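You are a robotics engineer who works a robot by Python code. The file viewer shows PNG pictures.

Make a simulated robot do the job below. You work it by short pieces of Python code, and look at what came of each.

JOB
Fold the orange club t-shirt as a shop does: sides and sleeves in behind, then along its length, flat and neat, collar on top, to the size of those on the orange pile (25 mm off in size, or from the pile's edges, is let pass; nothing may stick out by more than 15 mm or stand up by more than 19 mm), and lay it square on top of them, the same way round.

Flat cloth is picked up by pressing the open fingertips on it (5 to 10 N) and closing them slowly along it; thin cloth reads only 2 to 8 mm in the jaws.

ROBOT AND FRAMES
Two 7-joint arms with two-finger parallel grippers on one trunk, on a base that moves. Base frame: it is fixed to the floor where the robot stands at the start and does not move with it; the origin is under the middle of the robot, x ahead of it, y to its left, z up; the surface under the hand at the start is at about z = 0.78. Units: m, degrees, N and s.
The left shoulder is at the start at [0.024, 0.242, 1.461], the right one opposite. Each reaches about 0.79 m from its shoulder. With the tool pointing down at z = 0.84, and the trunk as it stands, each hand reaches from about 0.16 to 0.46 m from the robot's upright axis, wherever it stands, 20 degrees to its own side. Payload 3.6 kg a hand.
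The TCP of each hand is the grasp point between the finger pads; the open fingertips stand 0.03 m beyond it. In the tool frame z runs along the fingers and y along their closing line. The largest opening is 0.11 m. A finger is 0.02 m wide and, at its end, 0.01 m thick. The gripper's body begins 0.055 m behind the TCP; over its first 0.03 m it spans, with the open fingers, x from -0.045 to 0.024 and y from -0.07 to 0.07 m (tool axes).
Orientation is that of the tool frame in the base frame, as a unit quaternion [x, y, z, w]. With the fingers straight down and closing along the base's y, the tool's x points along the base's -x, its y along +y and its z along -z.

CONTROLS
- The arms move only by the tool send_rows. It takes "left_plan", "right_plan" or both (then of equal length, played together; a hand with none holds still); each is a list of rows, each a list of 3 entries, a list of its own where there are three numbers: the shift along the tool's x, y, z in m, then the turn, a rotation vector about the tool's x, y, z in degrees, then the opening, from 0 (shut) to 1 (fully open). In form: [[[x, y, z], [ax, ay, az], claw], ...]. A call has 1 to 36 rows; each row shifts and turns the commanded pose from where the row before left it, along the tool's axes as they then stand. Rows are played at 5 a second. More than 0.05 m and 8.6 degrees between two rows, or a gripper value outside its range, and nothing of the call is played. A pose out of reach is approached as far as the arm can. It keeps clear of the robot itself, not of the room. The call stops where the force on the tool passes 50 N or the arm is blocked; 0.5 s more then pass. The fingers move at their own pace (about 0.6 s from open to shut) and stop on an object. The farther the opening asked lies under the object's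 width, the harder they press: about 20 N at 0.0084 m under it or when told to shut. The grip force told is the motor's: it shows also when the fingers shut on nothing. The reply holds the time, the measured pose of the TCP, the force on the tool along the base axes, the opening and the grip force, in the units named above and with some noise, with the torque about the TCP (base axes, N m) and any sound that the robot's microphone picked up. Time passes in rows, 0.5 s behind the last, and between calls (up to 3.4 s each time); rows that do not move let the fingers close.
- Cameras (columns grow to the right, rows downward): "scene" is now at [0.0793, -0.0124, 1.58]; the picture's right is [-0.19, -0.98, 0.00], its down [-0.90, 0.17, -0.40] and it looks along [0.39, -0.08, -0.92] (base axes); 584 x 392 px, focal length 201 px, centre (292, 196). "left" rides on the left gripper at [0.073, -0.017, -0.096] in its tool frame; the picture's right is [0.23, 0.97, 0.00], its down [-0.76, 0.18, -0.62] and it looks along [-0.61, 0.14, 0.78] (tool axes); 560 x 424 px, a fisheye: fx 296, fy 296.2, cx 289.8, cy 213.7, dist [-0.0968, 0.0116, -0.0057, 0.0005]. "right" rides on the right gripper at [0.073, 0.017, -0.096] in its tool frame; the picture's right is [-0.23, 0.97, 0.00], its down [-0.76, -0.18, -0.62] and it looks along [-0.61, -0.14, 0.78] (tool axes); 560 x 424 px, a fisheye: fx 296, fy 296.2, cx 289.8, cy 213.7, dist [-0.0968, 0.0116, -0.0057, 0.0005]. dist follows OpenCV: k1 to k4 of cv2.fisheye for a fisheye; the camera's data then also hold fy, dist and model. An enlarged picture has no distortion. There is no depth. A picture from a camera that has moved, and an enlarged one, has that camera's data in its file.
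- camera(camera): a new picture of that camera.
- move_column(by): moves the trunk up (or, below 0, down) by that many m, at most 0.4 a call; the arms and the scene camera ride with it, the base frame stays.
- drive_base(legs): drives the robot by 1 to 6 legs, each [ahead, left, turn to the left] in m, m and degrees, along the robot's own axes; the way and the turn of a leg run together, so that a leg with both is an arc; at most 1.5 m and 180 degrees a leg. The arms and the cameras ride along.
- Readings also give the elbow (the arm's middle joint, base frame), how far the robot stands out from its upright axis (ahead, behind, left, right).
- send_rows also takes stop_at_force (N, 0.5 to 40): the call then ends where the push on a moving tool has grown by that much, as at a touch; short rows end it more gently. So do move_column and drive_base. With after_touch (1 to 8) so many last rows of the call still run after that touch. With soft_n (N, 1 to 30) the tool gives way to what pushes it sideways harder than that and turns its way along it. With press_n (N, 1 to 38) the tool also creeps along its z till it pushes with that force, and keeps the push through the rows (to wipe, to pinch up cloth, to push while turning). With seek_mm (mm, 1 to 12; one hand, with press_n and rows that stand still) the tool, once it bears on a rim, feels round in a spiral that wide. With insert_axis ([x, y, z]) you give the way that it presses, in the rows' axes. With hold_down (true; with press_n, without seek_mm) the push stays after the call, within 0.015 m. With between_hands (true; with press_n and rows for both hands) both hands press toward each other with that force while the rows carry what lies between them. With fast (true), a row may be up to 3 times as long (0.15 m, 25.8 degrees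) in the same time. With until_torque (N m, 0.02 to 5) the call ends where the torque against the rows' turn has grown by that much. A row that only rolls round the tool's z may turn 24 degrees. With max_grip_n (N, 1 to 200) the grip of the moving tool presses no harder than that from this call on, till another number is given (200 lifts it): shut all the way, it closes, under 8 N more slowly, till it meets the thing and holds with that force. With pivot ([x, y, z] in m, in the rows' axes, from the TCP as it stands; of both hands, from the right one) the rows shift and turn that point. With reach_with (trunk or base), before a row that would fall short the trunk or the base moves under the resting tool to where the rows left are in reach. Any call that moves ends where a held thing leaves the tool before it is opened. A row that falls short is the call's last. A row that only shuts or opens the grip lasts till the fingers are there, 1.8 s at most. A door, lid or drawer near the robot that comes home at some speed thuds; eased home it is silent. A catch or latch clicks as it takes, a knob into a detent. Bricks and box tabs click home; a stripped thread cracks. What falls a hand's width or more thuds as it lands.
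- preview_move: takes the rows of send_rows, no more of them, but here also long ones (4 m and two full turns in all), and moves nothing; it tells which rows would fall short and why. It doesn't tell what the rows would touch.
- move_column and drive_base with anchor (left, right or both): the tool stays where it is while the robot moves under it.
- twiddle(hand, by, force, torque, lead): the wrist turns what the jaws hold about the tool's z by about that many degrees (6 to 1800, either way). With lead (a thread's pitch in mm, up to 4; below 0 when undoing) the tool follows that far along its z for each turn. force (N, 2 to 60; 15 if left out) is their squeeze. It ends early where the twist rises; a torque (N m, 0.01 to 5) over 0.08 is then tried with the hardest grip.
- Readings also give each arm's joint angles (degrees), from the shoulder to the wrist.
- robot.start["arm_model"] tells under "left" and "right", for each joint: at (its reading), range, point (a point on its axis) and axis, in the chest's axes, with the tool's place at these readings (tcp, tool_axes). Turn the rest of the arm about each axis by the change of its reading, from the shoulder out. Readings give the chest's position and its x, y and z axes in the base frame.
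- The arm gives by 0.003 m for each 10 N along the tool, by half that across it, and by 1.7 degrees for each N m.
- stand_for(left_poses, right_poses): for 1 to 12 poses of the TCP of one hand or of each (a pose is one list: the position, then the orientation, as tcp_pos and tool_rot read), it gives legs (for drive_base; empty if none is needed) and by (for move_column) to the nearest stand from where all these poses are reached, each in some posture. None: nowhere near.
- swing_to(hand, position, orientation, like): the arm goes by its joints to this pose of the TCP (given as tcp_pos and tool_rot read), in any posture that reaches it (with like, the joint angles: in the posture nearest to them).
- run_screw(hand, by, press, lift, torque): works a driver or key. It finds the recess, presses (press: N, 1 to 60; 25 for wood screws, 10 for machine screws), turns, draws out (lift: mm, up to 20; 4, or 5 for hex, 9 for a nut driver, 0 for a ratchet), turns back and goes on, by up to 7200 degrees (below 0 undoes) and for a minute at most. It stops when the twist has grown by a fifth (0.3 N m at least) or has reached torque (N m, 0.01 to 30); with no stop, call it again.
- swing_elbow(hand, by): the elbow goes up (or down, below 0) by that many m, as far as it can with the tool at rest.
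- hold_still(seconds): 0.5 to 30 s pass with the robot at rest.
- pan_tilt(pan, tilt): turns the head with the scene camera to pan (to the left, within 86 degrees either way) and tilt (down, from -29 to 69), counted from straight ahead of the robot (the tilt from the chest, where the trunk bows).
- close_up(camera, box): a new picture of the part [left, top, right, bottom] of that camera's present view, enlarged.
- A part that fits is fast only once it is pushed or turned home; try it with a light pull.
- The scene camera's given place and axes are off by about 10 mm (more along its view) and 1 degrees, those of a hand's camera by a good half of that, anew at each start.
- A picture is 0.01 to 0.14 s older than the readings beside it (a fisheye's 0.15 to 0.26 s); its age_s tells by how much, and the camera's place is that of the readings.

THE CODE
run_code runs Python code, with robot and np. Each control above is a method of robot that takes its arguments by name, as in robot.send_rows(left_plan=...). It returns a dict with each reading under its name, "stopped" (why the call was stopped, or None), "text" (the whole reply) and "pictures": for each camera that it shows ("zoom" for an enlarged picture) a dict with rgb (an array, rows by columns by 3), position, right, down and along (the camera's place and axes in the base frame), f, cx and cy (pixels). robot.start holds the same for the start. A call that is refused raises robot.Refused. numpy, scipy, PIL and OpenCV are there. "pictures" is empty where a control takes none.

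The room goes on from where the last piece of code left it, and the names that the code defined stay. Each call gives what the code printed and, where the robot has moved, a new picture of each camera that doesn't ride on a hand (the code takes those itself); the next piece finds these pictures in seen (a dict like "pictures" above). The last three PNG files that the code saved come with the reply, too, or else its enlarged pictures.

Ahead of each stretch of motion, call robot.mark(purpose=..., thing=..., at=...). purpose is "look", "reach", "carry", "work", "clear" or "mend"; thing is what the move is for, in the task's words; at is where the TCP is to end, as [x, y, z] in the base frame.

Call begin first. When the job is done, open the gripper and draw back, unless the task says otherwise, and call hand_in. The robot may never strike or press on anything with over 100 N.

Request:
begin()

```text
The code runs in /workdir/runs/start0.
clock: 0.0
left_tcp_pos: [0.392, 0.132, 1.026]
left_tool_rot: [-0.003, 1.0, -0.002, 0.003]
left_contact_force: [0.0, 0.0, 0.0]
left_wrist_torque: [0.0, 0.0, 0.0]
left_gripper_width: 0.11
left_finger_force: 0.0
left_joint angles: [12.4, -5.8, -13.9, 93.4, 47.2, -134.3, 64.2]
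left_elbow: [0.1151, 0.203, 1.1642]
right_tcp_pos: [0.3821, -0.2222, 0.9941]
right_tool_rot: [0.0, 1.0, -0.002, 0.004]
right_contact_force: [0.0, 0.0, 0.0]
right_wrist_torque: [0.0, 0.0, 0.0]
right_gripper_width: 0.11
right_finger_force: 0.1
right_joint angles: [31.5, 37.7, -59.1, 94.1, 75.4, -98.4, 76.9]
right_elbow: [0.1709, -0.4129, 1.244]
trunk travel left (down, up): [-0.575, 0.188]
robot x, y, heading: [-0.0036, 0.0001, 0.1]
stands out: [0.45, 0.27, 0.3, 0.49]
chest position: [0.004, 0.0001, 1.4613]
chest axes: [[0.9999, 0.0, -0.0107], [0.0, 1.0, 0.0001], [0.0107, -0.0001, 0.9999]]
head pan, tilt: [-10.8, 66.3]
at 0 s; pictures: scene
```

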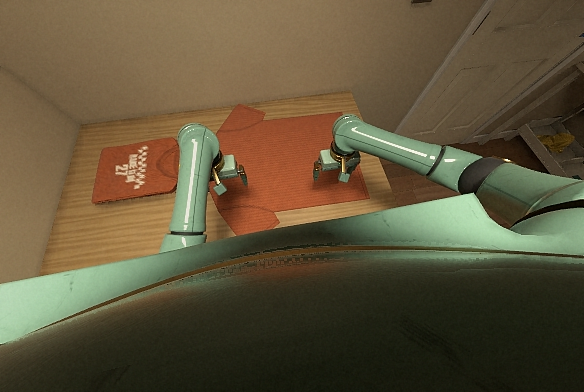

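```python
import numpy as np, cv2
from PIL import Image
print(robot.start.keys())
print(robot.start['text'] if 'text' in robot.start else '')
print({k:(v if k!='rgb' else v.shape) for k,v in robot.start['pictures']['scene'].items()})
z=robot.close_up(camera='scene', box=[60,80,400,290])
print({k:(v if k!='rgb' else v.shape) for k,v in z['pictures']['zoom'].items()})
Image.fromarray(z['pictures']['zoom']['rgb']).save('z.png')
l=robot.camera(camera='left'); r=robot.camera(camera='right')
Image.fromarray(l['pictures']['left']['rgb']).save('l.png')
Image.fromarray(r['pictures']['right']['rgb']).save('r.png')
print({k:(v if k!='rgb' else v.shape) for k,v in l['pictures']['left'].items()})
print(robot.start['arm_model'])
```

```text
dict_keys(['stopped', 'text', 'clock', 'left_tcp_pos', 'left_tool_rot', 'left_contact_force', 'left_wrist_torque', 'left_gripper_width', 'left_finger_force', 'left_joint angles', 'left_elbow', 'right_tcp_pos', 'right_tool_rot', 'right_contact_force', 'right_wrist_torque', 'right_gripper_width', 'right_finger_force', 'right_joint angles', 'right_elbow', 'trunk travel left (down, up)', 'robot x, y, heading', 'stands out', 'chest position', 'chest axes', 'head pan, tilt', 'pictures', 'arm_model'])
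clock: 0.0
left_tcp_pos: [0.392, 0.132, 1.026]
left_tool_rot: [-0.003, 1.0, -0.002, 0.003]
left_contact_force: [0.0, 0.0, 0.0]
left_wrist_torque: [0.0, 0.0, 0.0]
left_gripper_width: 0.11
left_finger_force: 0.0
left_joint angles: [12.4, -5.8, -13.9, 93.4, 47.2, -134.3, 64.2]
left_elbow: [0.1151, 0.203, 1.1642]
right_tcp_pos: [0.3821, -0.2222, 0.9941]
right_tool_rot: [0.0, 1.0, -0.002, 0.004]
right_contact_force: [0.0, 0.0, 0.0]
right_wrist_torque: [0.0, 0.0, 0.0]
right_gripper_width: 0.11
right_finger_force: 0.1
right_joint angles: [31.5, 37.7, -59.1, 94.1, 75.4, -98.4, 76.9]
right_elbow: [0.1709, -0.4129, 1.244]
trunk travel left (down, up): [-0.575, 0.188]
robot x, y, heading: [-0.0036, 0.0001, 0.1]
stands out: [0.45, 0.27, 0.3, 0.49]
chest position: [0.004, 0.0001, 1.4613]
chest axes: [[0.9999, 0.0, -0.0107], [0.0, 1.0, 0.0001], [0.0107, -0.0001, 0.9999]]
head pan, tilt: [-10.8, 66.3]
{'position': array([ 0.0793, -0.0124,  1.58  ]), 'right': array([-0.1876, -0.9822,  0.    ]), 'down': array([-0.8998,  0.1719, -0.4009]), 'along': array([ 0.3938, -0.0752, -0.9161]), 'f': 200.8, 'cx': 292.0, 'cy': 196.0, 'age_s': 0.016, 'rgb': (392, 584, 3)}
{'position': array([ 0.0793, -0.0124,  1.58  ]), 'right': array([-0.1876, -0.9822,  0.    ]), 'down': array([-0.8998,  0.1719, -0.4009]), 'along': array([ 0.3938, -0.0752, -0.9161]), 'f': 344.8, 'cx': 398.5, 'cy': 214.9, 'age_s': 0.016, 'rgb': (392, 584, 3)}
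{'position': array([0.3185, 0.1153, 1.1205]), 'right': array([-0.2329,  0.9725, -0.0057]), 'down': array([0.7561, 0.1847, 0.6279]), 'along': array([ 0.6117,  0.1419, -0.7783]), 'f': 296.0, 'cx': 289.8, 'cy': 213.7, 'fy': 296.2, 'dist': array([-0.0968,  0.0116, -0.0057,  0.0005]), 'model': 'fisheye', 'age_s': 0.166, 'rgb': (424, 560, 3)}
{'left': {'at': [12.38, -5.79, -13.94, 93.43, 47.19, -134.26, 64.2], 'range': [[-66.0, 170.0], [-23.0, 147.0], [-147.0, 147.0], [2.0, 144.0], [-164.0, 164.0], [-164.0, 164.0], [-172.0, 172.0]], 'point': [[0.0195, 0.1738, 0.0002], [0.0195, 0.2418, 0.0002], [0.0395, 0.2324, -0.0907], [0.1136, 0.2034, -0.2962], [0.207, 0.1785, -0.2974], [0.3888, 0.1328, -0.2406], [0.3898, 0.1326, -0.2956]], 'axis': [[0.0, -1.0, 0.0001], [0.9767, 0.0, 0.2146], [-0.2135, 0.1009, 0.9717], [-0.2564, -0.9656, 0.0439], [-0.9282, 0.2333, -0.2897], [-0.7864, -0.3785, 0.4883], [-0.017, 0.0036, 0.9999]], 'slides': [False, False, False, False, False, False, False], 'tcp': [0.3921, 0.1321, -0.4306], 'tool_axes': [[-0.9999, -0.0044, -0.0169], [-0.0044, 1.0, -0.0037], [0.017, -0.0036, -0.9999]]}, 'right': {'at': [31.49, 37.71, -59.09, 94.14, 75.36, -98.38, 76.91], 'range': [[-66.0, 170.0], [-23.0, 147.0], [-147.0, 147.0], [2.0, 144.0], [-164.0, 164.0], [-164.0, 164.0], [-172.0, 172.0]], 'point': [[0.0195, -0.1735, 0.0003], [0.0195, -0.2416, 0.0003], [0.0582, -0.2988, -0.0629], [0.1693, -0.4126, -0.2154], [0.2455, -0.3625, -0.2473], [0.3788, -0.2213, -0.2728], [0.3799, -0.2215, -0.3278]], 'axis': [[0.0, -1.0, 0.0001], [-0.8526, 0.0, -0.5226], [0.4135, -0.6117, -0.6745], [0.5673, -0.4063, 0.7163], [0.6804, 0.7212, -0.1299], [0.8531, -0.1983, -0.4826], [0.0199, -0.0034, -0.9998]], 'slides': [False, False, False, False, False, False, False], 'tcp': [0.3826, -0.2219, -0.4627],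 'tool_axes': [[-0.9998, 0.0005, -0.0199], [0.0006, 1.0, -0.0034], [0.0199, -0.0034, -0.9998]]}}
at 0 s; pictures: z.png, l.png, r.png
```

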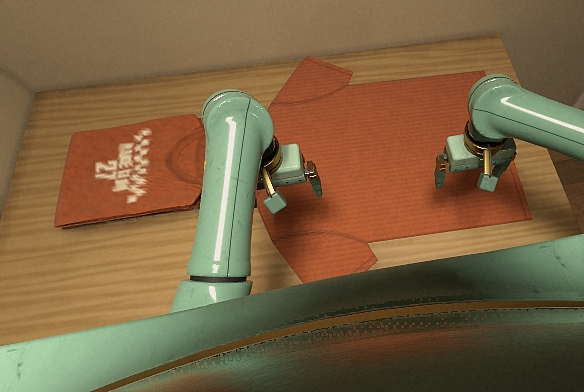

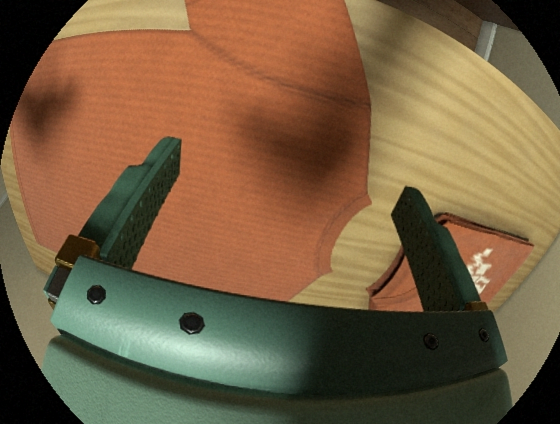

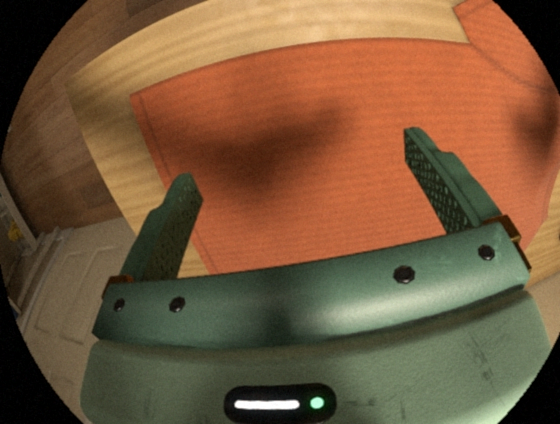

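```python
from scipy.spatial.transform import Rotation as R
def proj(p, P):
    P=np.asarray(P,float); d=P-p['position']
    x=d@p['right']; y=d@p['down']; zz=d@p['along']
    if p.get('model')=='fisheye':
        r=np.hypot(x,y); th=np.arctan2(r,zz); k=p['dist']
        td=th*(1+k[0]*th**2+k[1]*th**4+k[2]*th**6+k[3]*th**8)
        s=td/np.maximum(r,1e-9)
        u=p['f']*x*s+p['cx']; v=p['fy']*y*s+p['cy']
        bad=th>1.35
    else:
        u=p['f']*x/zz+p['cx']; v=p.get('fy',p['f'])*y/zz+p['cy']; bad=zz<=0.01
    u=np.where(bad,-1e4,u); v=np.where(bad,-1e4,v)
    return np.stack([u,v],-1)
def ray(p,u,v):
    x=(u-p['cx'])/p['f']; y=(v-p['cy'])/p.get('fy',p['f'])
    if p.get('model')=='fisheye':
        td=np.hypot(x,y); th=td; k=p['dist']
        for i in range(40):
            th=td/(1+k[0]*th**2+k[1]*th**4+k[2]*th**6+k[3]*th**8)
        s=np.tan(th)/max(td,1e-9); x*=s;y*=s
    d=x*p['right']+y*p['down']+p['along']
    return d/np.linalg.norm(d)
def bp(p,u,v,z=0.78):
    d=ray(p,u,v); return p['position']+d*(z-p['position'][2])/d[2]
def ortho(p,z=0.78,xr=(0.1,0.85),yr=(-0.55,0.85),s=1000,grid=True,step=0.05):
    xs=np.arange(xr[1],xr[0],-1/s); ys=np.arange(yr[1],yr[0],-1/s)
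    X,Y=np.meshgrid(xs,ys,indexing='ij')
    uv=proj(p,np.stack([X,Y,np.full_like(X,z)],-1)).astype(np.float32)
    im=cv2.remap(p['rgb'],uv[...,0],uv[...,1],cv2.INTER_CUBIC)
    if grid: im=drawgrid(im,xr,yr,s,step)
    return im
def drawgrid(im,xr,yr,s,step=0.05):
    o=im.copy()
    for x in np.arange(np.ceil(xr[0]/step)*step,xr[1],step):
        r_=int(round((xr[1]-x)*s)); cv2.line(o,(0,r_),(o.shape[1],r_),(0,255,255),1)
    for y in np.arange(np.ceil(yr[0]/step)*step,yr[1],step):
        c=int(round((yr[1]-y)*s)); cv2.line(o,(c,0),(c,o.shape[0]),(0,255,255),1)
    o=cv2.addWeighted(o,0.25,im,0.75,0)
    for x in np.arange(np.ceil(xr[0]/step)*step,xr[1],step):
        r_=int(round((xr[1]-x)*s)); cv2.putText(o,'%.2f'%x,(2,r_-2),0,0.38,(255,255,255),1)
    for y in np.arange(np.ceil(yr[0]/step)*step,yr[1],step):
        c=int(round((yr[1]-y)*s)); cv2.putText(o,'%.2f'%y,(c+2,12),0,0.38,(255,255,255),1)
    return o
def save(im,n): Image.fromarray(im).save(n)
def zoom(box,cam='scene'): return robot.close_up(camera=cam,box=list(box))['pictures']['zoom']
def mosaic(z=0.78,xr=(0.1,0.85),yr=(-0.55,0.85),s=1000,grid=True,step=0.05,bw=110):
    sc=robot.camera(camera='scene')['pictures']['scene']
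    C=np.array([[x,y,z] for x in xr for y in yr]); uv=proj(sc,C)
    u0,v0=np.maximum(uv.min(0),0); u1,v1=np.minimum(uv.max(0),[584,392])
    bh=bw*392/584
    xs=np.arange(xr[1],xr[0],-1/s); ys=np.arange(yr[1],yr[0],-1/s)
    X,Y=np.meshgrid(xs,ys,indexing='ij'); P=np.stack([X,Y,np.full_like(X,z)],-1)
    acc=np.zeros(X.shape+(3,)); w=np.zeros(X.shape); zs=[]
    for u in np.arange(u0,u1,bw*0.85):
        for v in np.arange(v0,v1,bh*0.85):
            uu=min(u,584-bw); vv=min(v,392-bh)
            q=zoom([int(uu),int(vv),int(uu+bw),int(vv+bh)]); zs.append(q)
            m=proj(q,P).astype(np.float32)
            H,W=q['rgb'].shape[:2]
            ww=np.clip(np.minimum(np.minimum(m[...,0],W-1-m[...,0]),np.minimum(m[...,1],H-1-m[...,1])),0,40)
            acc+=cv2.remap(q['rgb'],m[...,0],m[...,1],cv2.INTER_LINEAR)*ww[...,None]; w+=ww
    im=(acc/np.maximum(w,1e-6)[...,None]).astype(np.uint8)
    global lastzs, lastraw; lastzs=zs; lastraw=im
    return drawgrid(im,xr,yr,s,step) if grid else im
L0=l['pictures']['left']; R0=r['pictures']['right']
save(mosaic(),'m.png'); m0=lastraw; zs0=lastzs
save(ortho(L0),'l.png'); save(ortho(R0),'r.png')
```

```text
at 0 s; pictures: m.png, l.png, r.png
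```

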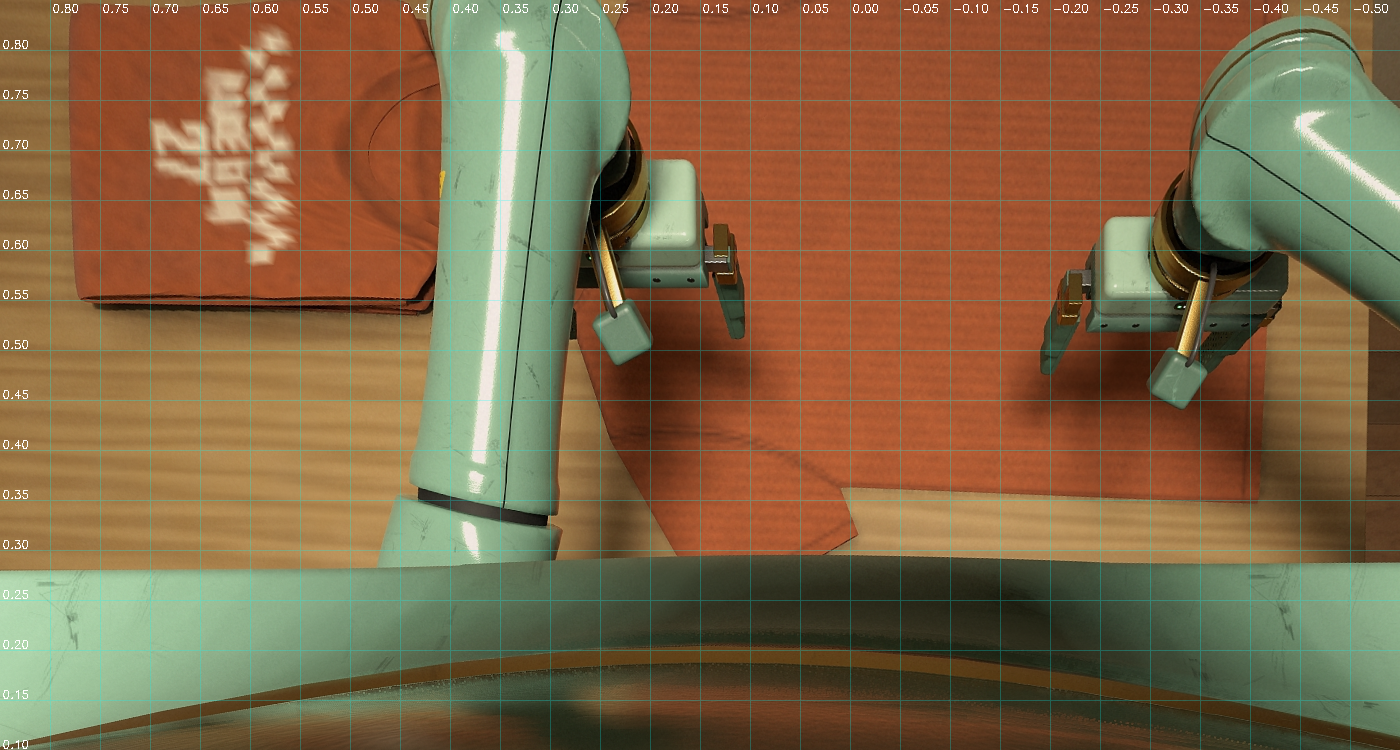

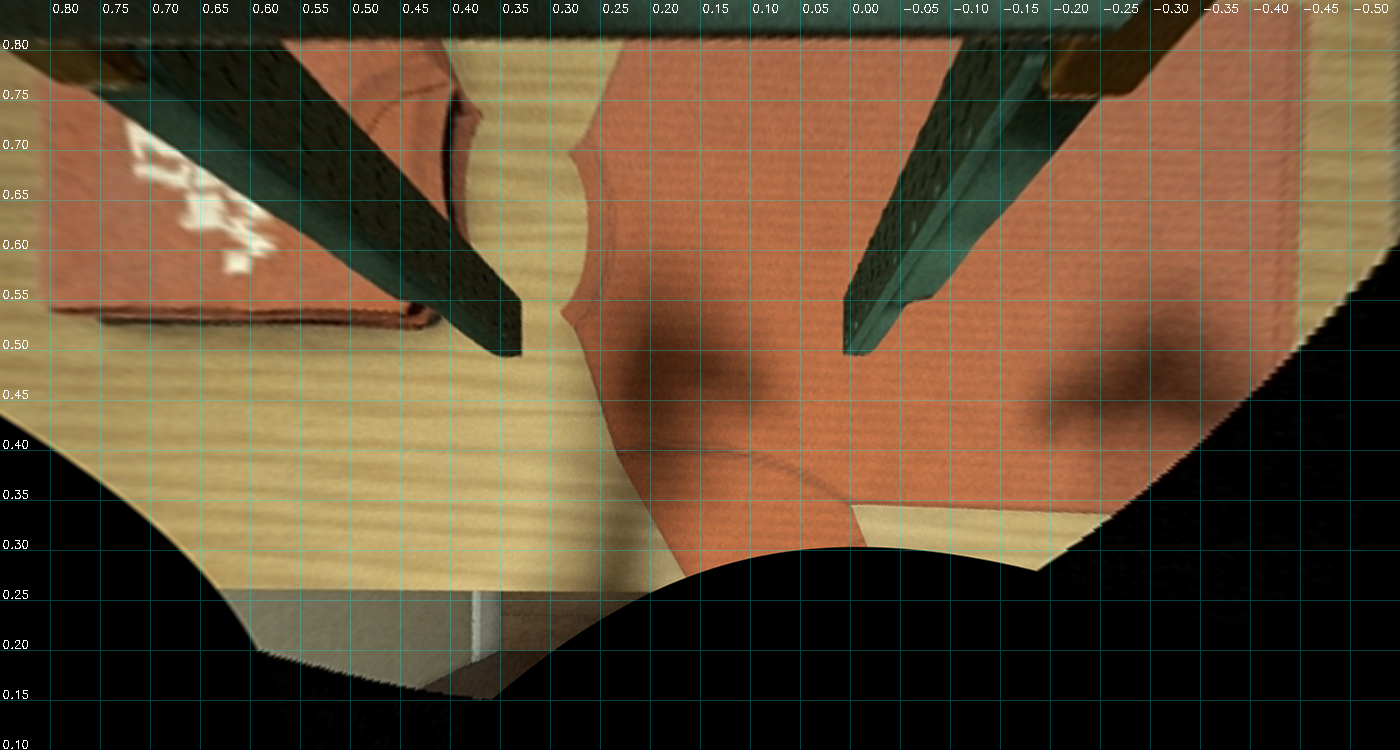

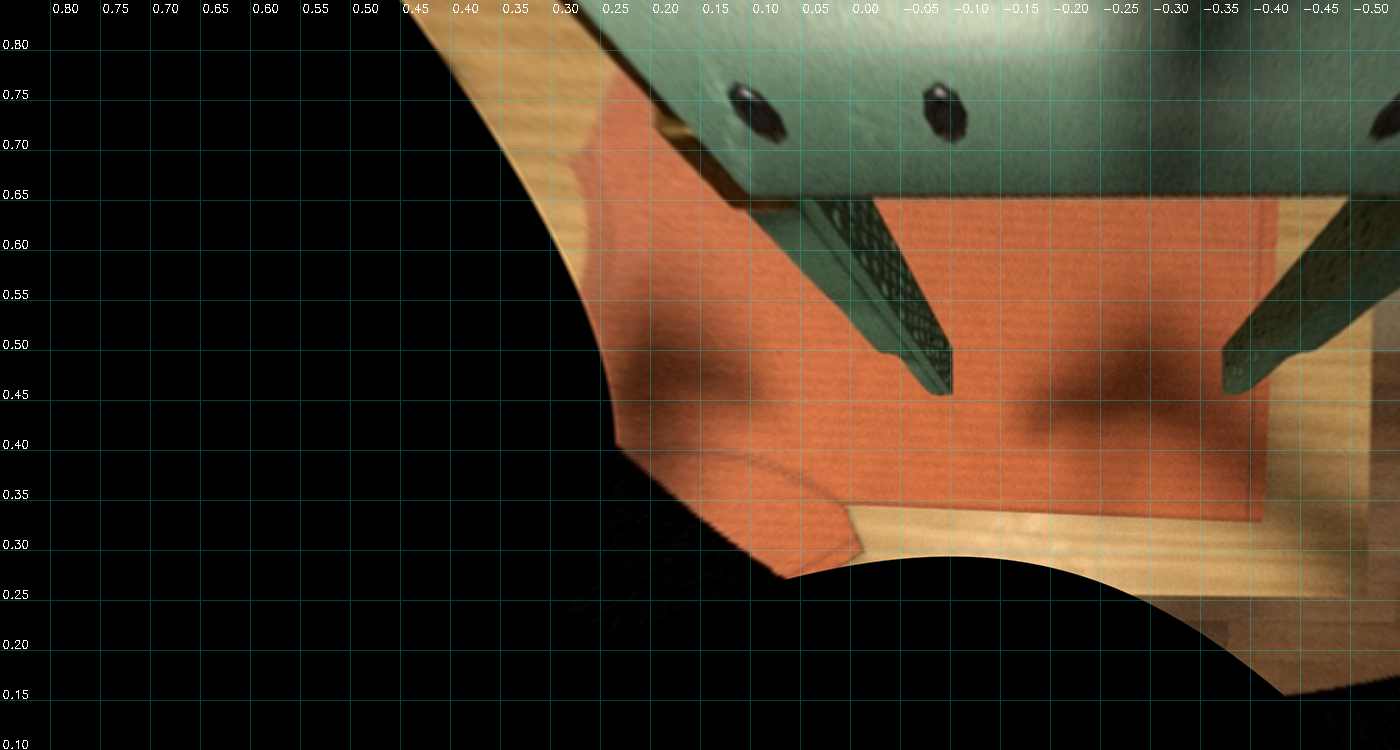

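```python
save(mosaic(xr=(0.2,1.15)),'m.png'); m0=lastraw; zs0=lastzs
save(zoom([85,125,205,215])['rgb'],'z.png')
save(zoom([200,95,300,165])['rgb'],'z2.png')
```

```text
at 0 s; pictures: m.png, z.png, z2.png
```

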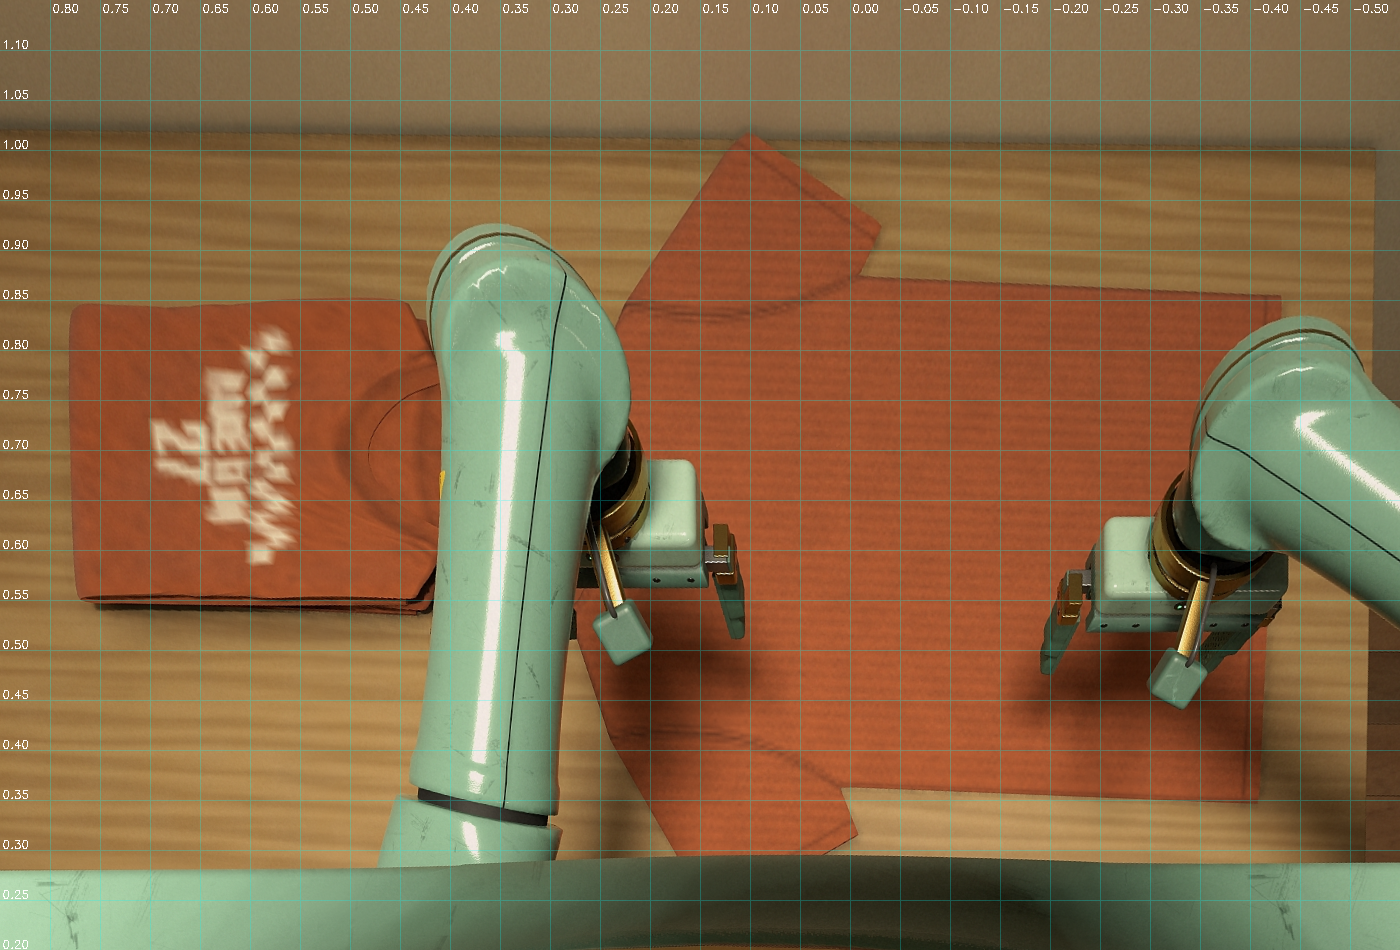

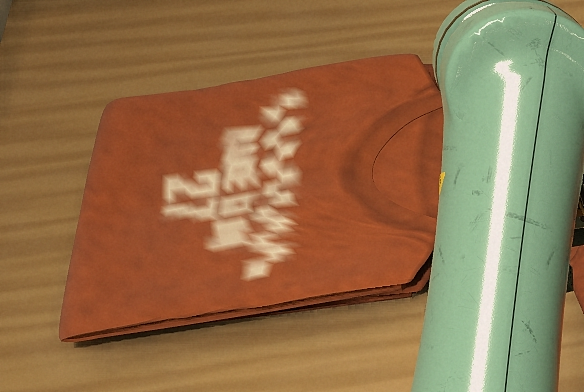

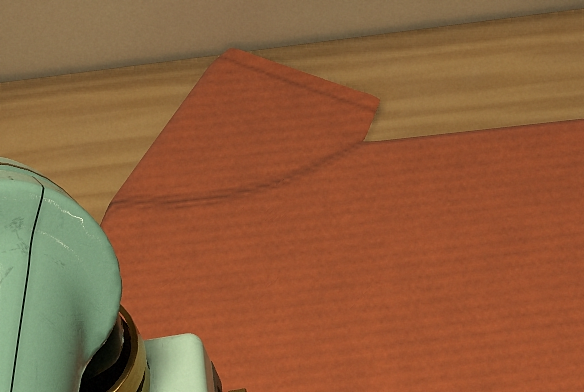

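```python
def Q(yaw=0,pitch=0,roll=0):
    # pitch>0: fingers point forward (+x of the yawed frame); yaw about base z
    base=R.from_quat([0,1,0,0])
    return (R.from_euler('z',yaw,degrees=True)*R.from_euler('x',roll,degrees=True)*R.from_euler('y',-pitch,degrees=True)*base)
def pose(p,rot): return [float(v) for v in list(p)+list(rot.as_quat())]
print(Q(0,30).as_matrix())
import time
def sf(L=None,Rr=None):
    kw={}
    if L: kw['left_poses']=L
    if Rr: kw['right_poses']=Rr
    t=time.time()
    try:
        o=robot.stand_for(**kw); return o['text'] if isinstance(o,dict) and 'text' in o else o, round(time.time()-t,1)
    except Exception as e: return repr(e)
for x,pit in [(0.5,0),(0.6,0),(0.7,0),(0.8,0),(0.87,0),(0.87,30),(0.87,45),(0.97,0),(0.97,30),(0.97,45)]:
    print(x,pit,sf([pose([x,0.15,0.81],Q(0,pit))],[pose([min(x,0.85),-0.38,0.81],Q(0,pit))]))
```

```text
[[-0.8660254  0.         0.5      ]
 [ 0.         1.         0.       ]
 [-0.5        0.        -0.8660254]]
0.5 0 ('legs: []\nby: -0.3', 0.2)
0.6 0 ('legs: []\nby: -0.5', 0.2)
0.7 0 ('legs: [[0.15, -0.075, 0.0]]\nby: -0.3', 0.2)
0.8 0 ('legs: None\nby: None', 0.1)
0.87 0 ('legs: None\nby: None', 0.1)
0.87 30 ('legs: None\nby: None', 0.1)
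0.87 45 ('legs: [[0.15, -0.075, 0.0]]\nby: -0.3', 0.2)
0.97 0 ('legs: None\nby: None', 0.1)
0.97 30 ('legs: None\nby: None', 0.1)
0.97 45 ('legs: None\nby: None', 0.2)
at 0 s; pictures: scene
```

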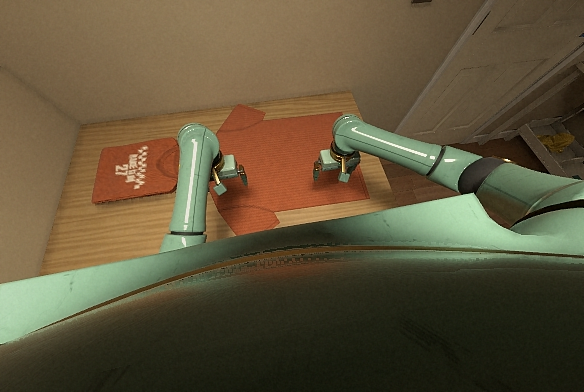

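```python
for pit in [0,15,25,35,45,55,65]:
    out=[]
    for x in np.arange(0.62,1.02,0.03):
        o=robot.stand_for(left_poses=[pose([x,0.2,0.78+0.03*np.cos(np.radians(pit))],Q(0,pit))])
        out.append('%.2f:%s/%s'%(x,o['legs'],o['by']))
        if o['legs'] is None: break
    print(pit,out)
o=robot.preview_move(left_plan=[[[-0.45,0,0.2],[0,0,0],0.5]])
print(o['text'])
```

```text
0 ['0.62:[]/-0.5', '0.65:[]/-0.5', '0.68:[[0.15, 0.0, 0.0]]/-0.3', '0.71:[[0.15, 0.0, 0.0], [0.0, 0.0, -15.0]]/-0.3', '0.74:[[0.15, 0.0, 0.0], [0.0, 0.0, -15.0]]/-0.3', '0.77:[[0.15, 0.0, 0.0], [0.0, 0.0, -30.0]]/-0.3', '0.80:[[0.15, 0.0, 0.0], [0.0, 0.0, -30.0]]/-0.3', '0.83:[[0.15, 0.0, 0.0], [0.0, 0.0, -60.0]]/-0.3', '0.86:[[0.15, 0.15, 0.0], [0.0, 0.0, -60.0]]/-0.3', '0.89:[[0.15, 0.15, 0.0], [0.0, 0.0, -60.0]]/-0.3', '0.92:[[0.15, 0.15, 0.0], [0.0, 0.0, -60.0]]/-0.3', '0.95:[[0.15, 0.15, 0.0], [0.0, 0.0, -60.0]]/-0.3', '0.98:None/None']
15 ['0.62:[]/-0.4', '0.65:[[0.075, 0.0, 0.0]]/-0.3', '0.68:[]/-0.5', '0.71:[[0.15, 0.0, 0.0]]/-0.3', '0.74:[[0.15, 0.0, 0.0]]/-0.3', '0.77:[[0.15, 0.0, 0.0], [0.0, 0.0, -15.0]]/-0.3', '0.80:[[0.15, 0.0, 0.0], [0.0, 0.0, -15.0]]/-0.3', '0.83:[[0.15, 0.0, 0.0], [0.0, 0.0, -30.0]]/-0.3', '0.86:[[0.15, 0.0, 0.0], [0.0, 0.0, -30.0]]/-0.3', '0.89:[[0.15, 0.075, 0.0], [0.0, 0.0, -60.0]]/-0.3', '0.92:[[0.15, 0.15, 0.0], [0.0, 0.0, -60.0]]/-0.3', '0.95:[[0.15, 0.15, 0.0], [0.0, 0.0, -60.0]]/-0.3', '0.98:[[0.15, 0.15, 0.0], [0.0, 0.0, -60.0]]/-0.3', '1.01:None/None']
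25 ['0.62:[]/-0.4', '0.65:[]/-0.4', '0.68:[[0.075, 0.0, 0.0]]/-0.3', '0.71:[]/-0.5', '0.74:[[0.15, 0.0, 0.0]]/-0.3', '0.77:[[0.15, 0.0, 0.0], [0.0, 0.0, -15.0]]/-0.3', '0.80:[[0.15, 0.0, 0.0], [0.0, 0.0, -15.0]]/-0.3', '0.83:[[0.15, 0.0, 0.0], [0.0, 0.0, -15.0]]/-0.3', '0.86:[[0.15, 0.0, 0.0], [0.0, 0.0, -30.0]]/-0.3', '0.89:[[0.15, 0.0, 0.0], [0.0, 0.0, -30.0]]/-0.3', '0.92:[[0.15, 0.075, 0.0], [0.0, 0.0, -60.0]]/-0.3', '0.95:[[0.15, 0.15, 0.0], [0.0, 0.0, -60.0]]/-0.3', '0.98:[[0.15, 0.15, 0.0], [0.0, 0.0, -60.0]]/-0.3', '1.01:[[0.15, 0.15, 0.0], [0.0, 0.0, -60.0]]/-0.3']
35 ['0.62:[]/-0.3', '0.65:[]/-0.4', '0.68:[]/-0.4', '0.71:[]/-0.5', '0.74:[]/-0.5', '0.77:[[0.15, 0.0, 0.0]]/-0.3', '0.80:[[0.15, 0.0, 0.0], [0.0, 0.0, -15.0]]/-0.3', '0.83:[[0.15, 0.0, 0.0], [0.0, 0.0, -15.0]]/-0.3', '0.86:[[0.15, 0.0, 0.0], [0.0, 0.0, -30.0]]/-0.3', '0.89:[[0.15, 0.0, 0.0], [0.0, 0.0, -30.0]]/-0.3', '0.92:[[0.15, 0.0, 0.0], [0.0, 0.0, -60.0]]/-0.3', '0.95:[[0.15, 0.15, 0.0], [0.0, 0.0, -60.0]]/-0.3', '0.98:[[0.15, 0.15, 0.0], [0.0, 0.0, -60.0]]/-0.3', '1.01:[[0.15, 0.15, 0.0], [0.0, 0.0, -60.0]]/-0.3']
45 ['0.62:[]/-0.3', '0.65:[]/-0.4', '0.68:[]/-0.4', '0.71:[]/-0.4', '0.74:[]/-0.5', '0.77:[]/-0.5', '0.80:[[0.075, -0.075, 0.0]]/-0.4', '0.83:[[0.15, 0.0, 0.0], [0.0, 0.0, -15.0]]/-0.3', '0.86:[[0.15, 0.0, 0.0], [0.0, 0.0, -15.0]]/-0.3', '0.89:[[0.15, 0.0, 0.0], [0.0, 0.0, -30.0]]/-0.3', '0.92:[[0.15, 0.0, 0.0], [0.0, 0.0, -30.0]]/-0.3', '0.95:[[0.15, 0.075, 0.0], [0.0, 0.0, -60.0]]/-0.3', '0.98:[[0.15, 0.15, 0.0], [0.0, 0.0, -60.0]]/-0.3', '1.01:[[0.15, 0.15, 0.0], [0.0, 0.0, -60.0]]/-0.3']
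55 ['0.62:[]/-0.3', '0.65:[]/-0.3', '0.68:[]/-0.4', '0.71:[]/-0.4', '0.74:[]/-0.5', '0.77:[]/-0.5', '0.80:[]/-0.5', '0.83:[[0.15, 0.0, 0.0], [0.0, 0.0, -15.0]]/-0.3', '0.86:[[0.075, -0.075, 0.0], [0.0, 0.0, -15.0]]/-0.4', '0.89:[[0.15, 0.0, 0.0], [0.0, 0.0, -30.0]]/-0.3', '0.92:[[0.15, 0.0, 0.0], [0.0, 0.0, -30.0]]/-0.3', '0.95:[[0.15, 0.075, 0.0], [0.0, 0.0, -60.0]]/-0.3', '0.98:[[0.15, 0.15, 0.0], [0.0, 0.0, -60.0]]/-0.3', '1.01:[[0.15, 0.15, 0.0], [0.0, 0.0, -60.0]]/-0.3']
65 ['0.62:[]/-0.3', '0.65:[]/-0.4', '0.68:[]/-0.4', '0.71:[]/-0.4', '0.74:[]/-0.4', '0.77:[]/-0.5', '0.80:[]/-0.5', '0.83:[[0.15, 0.0, 0.0], [0.0, 0.0, -15.0]]/-0.3', '0.86:[[0.075, -0.075, 0.0], [0.0, 0.0, -15.0]]/-0.4', '0.89:[[0.15, 0.0, 0.0], [0.0, 0.0, -30.0]]/-0.3', '0.92:[[0.15, 0.0, 0.0], [0.0, 0.0, -30.0]]/-0.3', '0.95:[[0.15, 0.075, 0.0], [0.0, 0.0, -60.0]]/-0.3', '0.98:[[0.15, 0.15, 0.0], [0.0, 0.0, -60.0]]/-0.3', '1.01:[[0.15, 0.15, 0.0], [0.0, 0.0, -60.0]]/-0.3']
left hand would fall short: row 1 (row 1: the arm is stretched; short by 0.339 m and 0.0 degrees; no clear posture reaches the last pose from here; it does with the base 0.3 m ahead and 0.0 to the left and the trunk moved by -0.3; with reach_with the robot looks for a place from which the rows are in reach)
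at 0 s; pictures: scene
```

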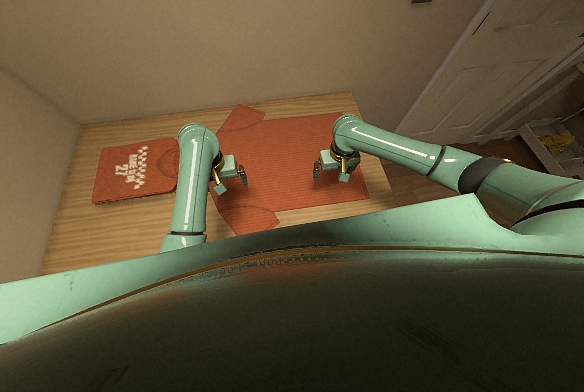

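```python
a=zoom([290,170,400,310],'left'); b=zoom([420,190,550,290],'left'); c=zoom([195,170,295,245],'scene')
save(a['rgb'],'a.png'); save(b['rgb'],'b.png'); save(c['rgb'],'c.png')
print({k:(v if k!='rgb' else v.shape) for k,v in a.items()})
```

```text
{'position': array([0.3185, 0.1153, 1.1205]), 'right': array([-0.2329,  0.9725, -0.0057]), 'down': array([0.7561, 0.1847, 0.6279]), 'along': array([ 0.6117,  0.1419, -0.7783]), 'f': 1068.8, 'cx': 56.3, 'cy': 169.7, 'age_s': 0.166, 'rgb': (560, 560, 3)}
at 0 s; pictures: a.png, b.png, c.png
```

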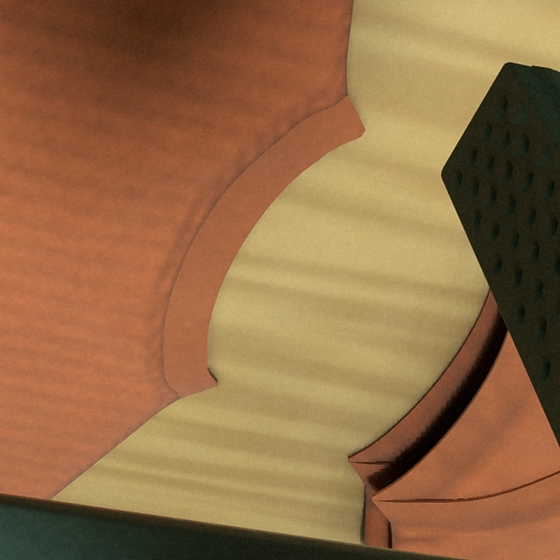

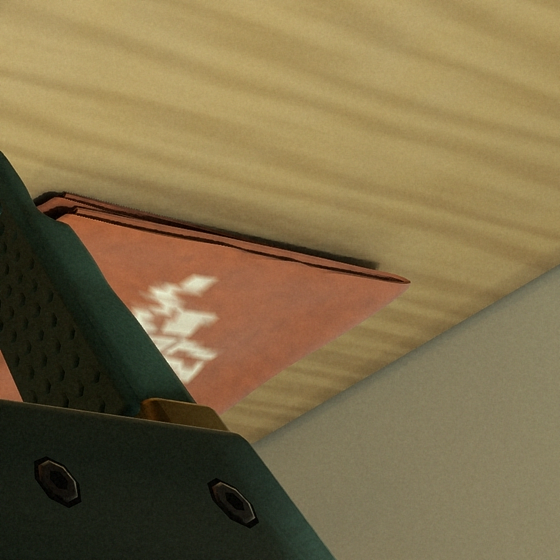

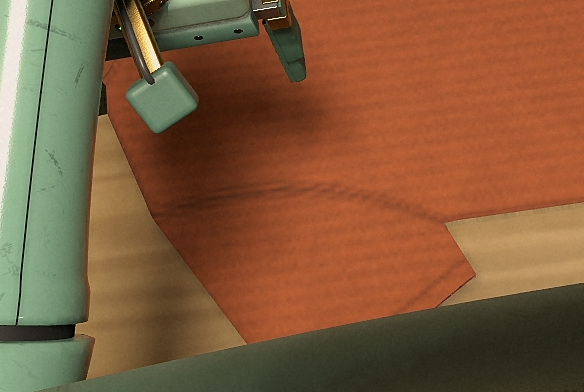

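```python
from scipy.optimize import least_squares
AM=robot.start['arm_model']
def fk(hand,q,full=False):
    m=AM[hand]; Rm=np.eye(3); t=np.zeros(3); pts=[]
    for i in range(7):
        a=np.array(m['axis'][i]); a=a/np.linalg.norm(a); p=np.array(m['point'][i])
        pts.append(Rm@p+t)
        Ri=R.from_rotvec(a*np.radians(q[i]-m['at'][i])).as_matrix()
        t=t+Rm@(p-Ri@p); Rm=Rm@Ri
    P=Rm@np.array(m['tcp'])+t; A=Rm@np.array(m['tool_axes']).T
    return (P,A,pts) if full else (P,A)
st=robot.start
def chest(o): return np.array(o['chest position']), np.array(o['chest axes']).T
cp,ca=chest(st)
for h in ['left','right']:
    P,A=fk(h,st[h+'_joint angles']); print(cp+ca@P, st[h+'_tcp_pos'], R.from_matrix(ca@A).as_quat())
def ik(hand,P,rot,cp,ca,q0,w=0.002):
    Pc=ca.T@(np.array(P)-cp); Ac=ca.T@rot.as_matrix(); rg=np.array(AM[hand]['range'])
    q0=np.clip(q0,rg[:,0]+2.1,rg[:,1]-2.1)
    def f(q):
        p,a=fk(hand,q); return np.r_[(p-Pc)*1000,R.from_matrix(a.T@Ac).as_rotvec()*200,(q-q0)*w]
    s=least_squares(f,q0,bounds=(rg[:,0]+2,rg[:,1]-2),max_nfev=60)
    return s.x,np.linalg.norm(s.fun[:3]),np.degrees(np.linalg.norm(s.fun[3:6])/200)
def chest_at(x,y,hd,z,fw=0.008):
    Rz=R.from_euler('z',hd,degrees=True).as_matrix()
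    return np.array([x,y,z])+Rz@np.array([fw,0,0]),Rz
# max reach
for h in ['left']:
    best=0
    for e in np.arange(2,30,2):
        q=np.array(AM[h]['at']); q[3]=e; P,A,pts=fk(h,q,True)
        print(e,np.round(np.linalg.norm(pts[5]-pts[1]),3),end='; ')
print()
for h,yaws in [('left',[-180,-135,-90,-45,0,45,90,135]),('right',[-180,-135,-90,-45,0,45,90,135])]:
    sg=1 if h=='left' else -1
    for yaw in yaws:
        q=np.array(AM[h]['at']); 
        cp_,ca_=chest_at(-0.08,-0.15,0,1.19)
        q,e,er=ik(h,[0.32,-0.15+sg*0.23,0.81],Q(0),cp_,ca_,q)
        for yy in np.linspace(0,yaw,6): q,e,er=ik(h,[0.32,-0.15+sg*0.23,0.81],Q(yy),cp_,ca_,q)
        print(h,yaw,np.round(q),round(e,1),round(er,1),np.round(cp_+ca_@fk(h,q,True)[2][3],2))
```

```text
[0.39151569 0.13242801 1.02654739] [0.392, 0.132, 1.026] [-0.00232166  0.99999184 -0.00166035  0.0028592 ]
[ 0.38155338 -0.22181298  0.99441871] [0.3821, -0.2222, 0.9941] [ 2.84010975e-04  9.99989628e-01 -1.72474181e-03  4.20574699e-03]
2 0.601; 4 0.602; 6 0.602; 8 0.603; 10 0.603; 12 0.603; 14 0.603; 16 0.602; 18 0.602; 20 0.601; 22 0.6; 24 0.599; 26 0.598; 28 0.596; 
left -180 [  17.   17.  -18.  103.   84. -150.  -96.] 0.0 0.0 [0.06 0.17 0.91]
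left -135 [  16.   14.  -15.  103.   83. -153.  -52.] 0.0 0.0 [0.06 0.16 0.91]
left -90 [  15.    9.  -10.  103.   80. -157.   -9.] 0.0 0.0 [0.05 0.14 0.9 ]
left -45 [  14.   -0.   -2.  103.   72. -161.   28.] 0.0 0.0 [0.05 0.09 0.89]
left 0 [  14.  -10.    6.  103.   56. -157.   59.] 0.0 0.0 [0.05 0.04 0.9 ]
left 45 [  16.  -18.   14.  103.   39. -150.   88.] 0.0 0.0 [0.06 0.   0.91]
left 90 [  17.  -21.   17.  103.   33. -146.  127.] 0.0 0.0 [ 0.06 -0.01  0.92]
left 135 [  16.  -21.   17.  103.   31. -145.  170.] 2.2 0.7 [ 0.06 -0.01  0.92]
right -180 [  15.  -21.   29.  103.   21. -119.  170.] 62.7 22.2 [ 0.05 -0.29  0.91]
right -135 [  98.   34. -145.   90.  134.  -44.  170.] 23.2 15.9 [ 0.22 -0.55  1.2 ]
right -90 [ 100.   32. -144.  103.  101.  -48.  170.] 0.0 0.0 [ 0.22 -0.54  1.22]
right -45 [  40.   43.  -59.  103.   91. -111.  131.] 0.0 0.0 [ 0.12 -0.59  1.01]
right 0 [  40.   43.  -59.  103.   91. -111.   86.] 0.0 0.0 [ 0.12 -0.59  1.01]
right 45 [  40.   43.  -58.  103.   91. -111.   41.] 0.0 0.0 [ 0.12 -0.59  1.01]
right 90 [  39.   43.  -58.  103.   91. -111.   -4.] 0.0 0.0 [ 0.12 -0.58  1.01]
right 135 [  39.   43.  -58.  103.   91. -112.  -49.] 0.0 0.0 [ 0.12 -0.58  1.01]
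at 0 s; pictures: none, as the robot has not moved
```

```python
def hmosaic(cam,z=0.78,xr=(0.2,0.9),yr=(-0.55,0.85),s=1000,grid=True,step=0.05,bw=140):
    xs=np.arange(xr[1],xr[0],-1/s); ys=np.arange(yr[1],yr[0],-1/s)
    X,Y=np.meshgrid(xs,ys,indexing='ij'); P=np.stack([X,Y,np.full_like(X,z)],-1)
    full=robot.camera(camera=cam)['pictures'][cam]
    uv=proj(full,P); ok=(uv[...,0]>=0)&(uv[...,0]<560)&(uv[...,1]>=0)&(uv[...,1]<424)
    base=cv2.remap(full['rgb'],uv[...,0].astype(np.float32),uv[...,1].astype(np.float32),cv2.INTER_CUBIC)
    acc=base*1e-3; w=np.full(X.shape,1e-3); zs=[]
    for u in np.linspace(0,560-bw,int(np.ceil(560/bw*1.1))):
        for v in np.linspace(0,424-bw,int(np.ceil(424/bw*1.1))):
            if not (ok&(uv[...,0]>u)&(uv[...,0]<u+bw)&(uv[...,1]>v)&(uv[...,1]<v+bw)).any(): continue
            try: q=zoom([int(u),int(v),int(u+bw),int(v+bw)],cam)
            except robot.Refused as e: continue
            zs.append(q); m=proj(q,P).astype(np.float32); H,W=q['rgb'].shape[:2]
            ww=np.clip(np.minimum(np.minimum(m[...,0],W-1-m[...,0]),np.minimum(m[...,1],H-1-m[...,1])),0,40)
            acc=acc+cv2.remap(q['rgb'],m[...,0],m[...,1],cv2.INTER_LINEAR)*ww[...,None]; w+=ww
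    im=(acc/w[...,None]).astype(np.uint8)
    global lastzs,lastraw; lastzs=zs; lastraw=im
    return drawgrid(im,xr,yr,s,step) if grid else im
save(hmosaic('left'),'l.png'); lz0=lastzs; lraw0=lastraw
save(hmosaic('right'),'r.png'); rz0=lastzs; rraw0=lastraw
S0=robot.start['pictures']['scene']
```

```text
at 0 s; pictures: l.png, r.png
```

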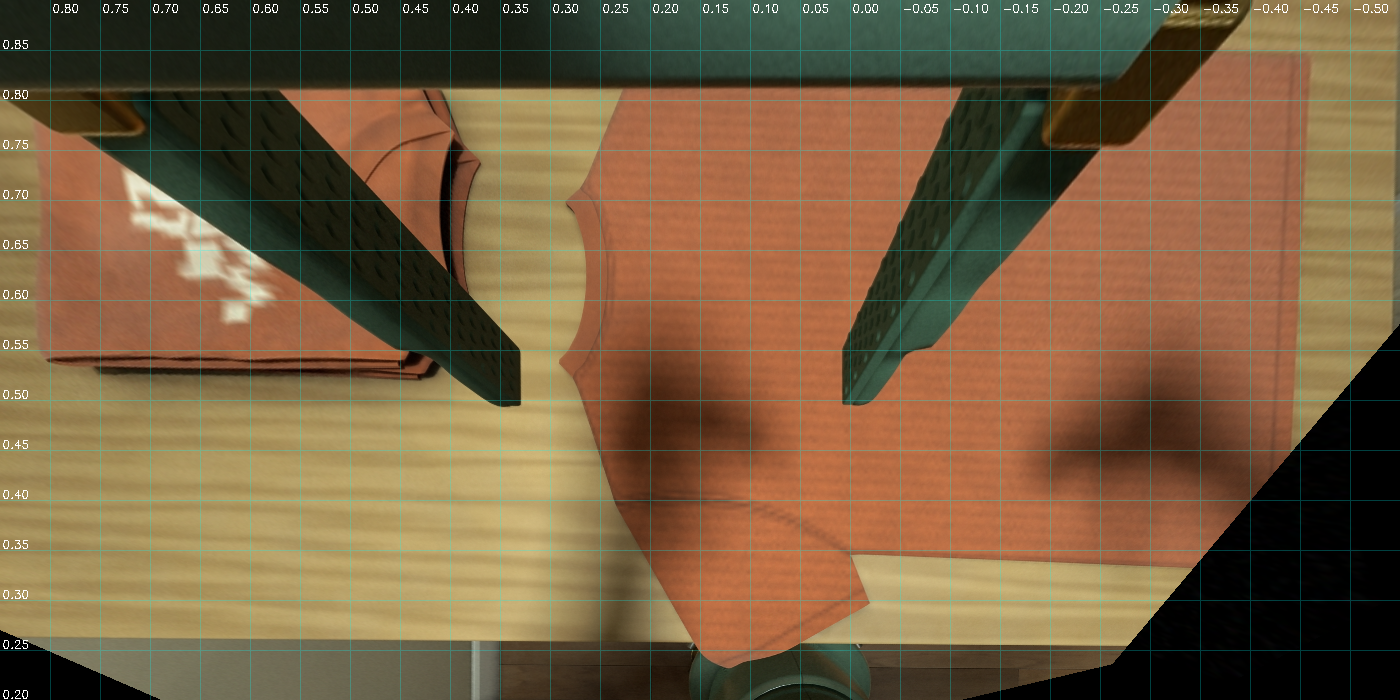

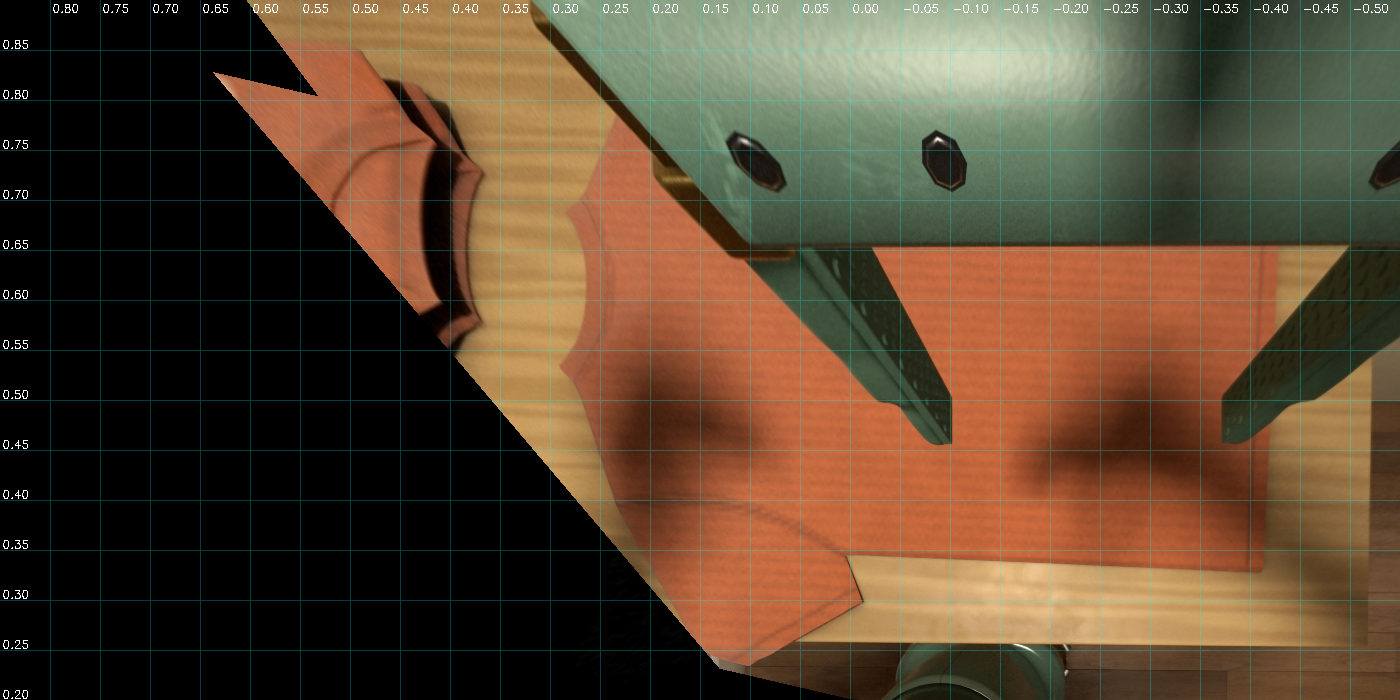

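```python
# observations: (camera key, nominal picture, name, plane point at z0)
def dirof(p,xy,z=0.78):
    d=np.array([xy[0],xy[1],z])-p['position']; return d/np.linalg.norm(d)
def camR(p): 
    M=np.array([p['right'],p['down'],p['along']]).T; u,s,vt=np.linalg.svd(M); return u@vt
OBS=[]
def addobs(cam,p,d,z=0.78,wt=1):
    for k,xy in d.items(): OBS.append((cam,p['position'].copy(),camR(p),k,camR(p).T@dirof(p,xy,z),wt))
addobs('left',L0,dict(nA=(0.345,-0.001),nU=(0.297,-0.020),nS=(0.400,0.236),nN=(0.538,0.291),fN=(0.696,0.284),fH=(0.843,-0.461),pbN=(0.736,0.369),ptNL=(0.540,0.803)))
addobs('right',R0,dict(nA=(0.344,0.004),nU=(0.298,-0.014),nH=(0.328,-0.412),nN=(0.533,0.290),fN=(0.688,0.284),pbN=(0.726,0.366)))
addobs('scene',S0,dict(nA=(0.362,0.009),nU=(0.316,-0.008),nH=(0.347,-0.408),nS=(0.413,0.240),fH=(0.854,-0.431),fA=(0.874,-0.008),fU=(0.922,-0.031),fS=(0.848,0.225),ptNL=(0.552,0.772)))
CAL={c:np.zeros(6) for c in ['left','right','scene']}
def solve(flat,zt_prior=(0.78,0.01),known={}):
    names=sorted({o[3] for o in OBS}); cams=['left','right','scene']
    x0=[np.zeros(18),[0.78]]
    for n in names:
        o=[o for o in OBS if o[3]==n][0]; d=o[2]@o[4]; x0.append(known[n] if n in known else o[1]+d*(0.78-o[1][2])/d[2])
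    x0=np.concatenate(x0)
    def f(x):
        r=[]
        for i,c in enumerate(cams):
            sp,sr=(0.010,1.0) if c=='scene' else (0.006,0.6)
            r+=list(x[6*i:6*i+3]/sp)+list(np.degrees(x[6*i+3:6*i+6])/sr)
        r.append((x[18]-zt_prior[0])/zt_prior[1])
        Pn={n:x[19+3*j:22+3*j] for j,n in enumerate(names)}
        for n in names:
            if n in known: r+=list((Pn[n]-known[n])/0.003)
            elif flat(n): r.append((Pn[n][2]-x[18]-0.001)/0.001)
            else: r.append((Pn[n][2]-x[18]-0.015)/0.03)
        for c,pos,Rc,n,d,wt in OBS:
            k=cams.index(c); pp=pos+Rc@x[6*k:6*k+3]; RR=Rc@R.from_rotvec(x[6*k+3:6*k+6]).as_matrix()
            e=Pn[n]-pp; dist=np.linalg.norm(e); e=RR.T@e/dist
            r+=list((e-d)*dist/0.0015*wt)
        return np.array(r)
    s=least_squares(f,x0); x=s.x
    for i,c in enumerate(cams): CAL[c]=x[6*i:6*i+6]; print(c,np.round(x[6*i:6*i+3]*1000,1),np.round(np.degrees(x[6*i+3:6*i+6]),2))
    print('table',round(x[18],4),'cost',round(s.cost,1))
    return {n:x[19+3*j:22+3*j] for j,n in enumerate(names)},x[18]
PT,ZT=solve(lambda n:n[0]!='p')
for n,v in PT.items(): print(n,np.round(v,4))
for a in 'NSAUH':
    m=(PT['n'+a]+PT['f'+a])/2; d=PT['f'+a]-PT['n'+a]; print(a,np.round(m,4),round(np.linalg.norm(d)/2,4),round(np.degrees(np.arctan2(d[1],d[0])),2))
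```

```text
left [-0.9 -3.2  4.6] [-0.08  0.45  0.17]
right [ 1.5  1.9 -2.5] [ 0.03 -0.03  0.06]
scene [ 2.2  0.5 -3.7] [-0.93  0.37  0.18]
table 0.7838 cost 3.9
fA [ 0.8438 -0.0153  0.7848]
fH [ 0.822  -0.4314  0.7849]
fN [0.6862 0.2824 0.7848]
fS [0.8196 0.2136 0.7848]
fU [ 0.89   -0.0381  0.7848]
nA [0.3444 0.0045 0.7847]
nH [ 0.3276 -0.4096  0.7847]
nN [0.5323 0.2888 0.7848]
nS [0.3968 0.2338 0.7847]
nU [ 0.2985 -0.0131  0.7848]
pbN [0.726  0.3661 0.7839]
ptNL [0.5124 0.7207 0.8212]
N [0.6093 0.2856 0.7848] 0.077 -2.39
S [0.6082 0.2237 0.7847] 0.2117 -2.74
A [ 0.5941 -0.0054  0.7847] 0.2499 -2.28
U [ 0.5943 -0.0256  0.7848] 0.296 -2.43
H [ 0.5748 -0.4205  0.7848] 0.2474 -2.52
at 0 s; pictures: none, as the robot has not moved
```

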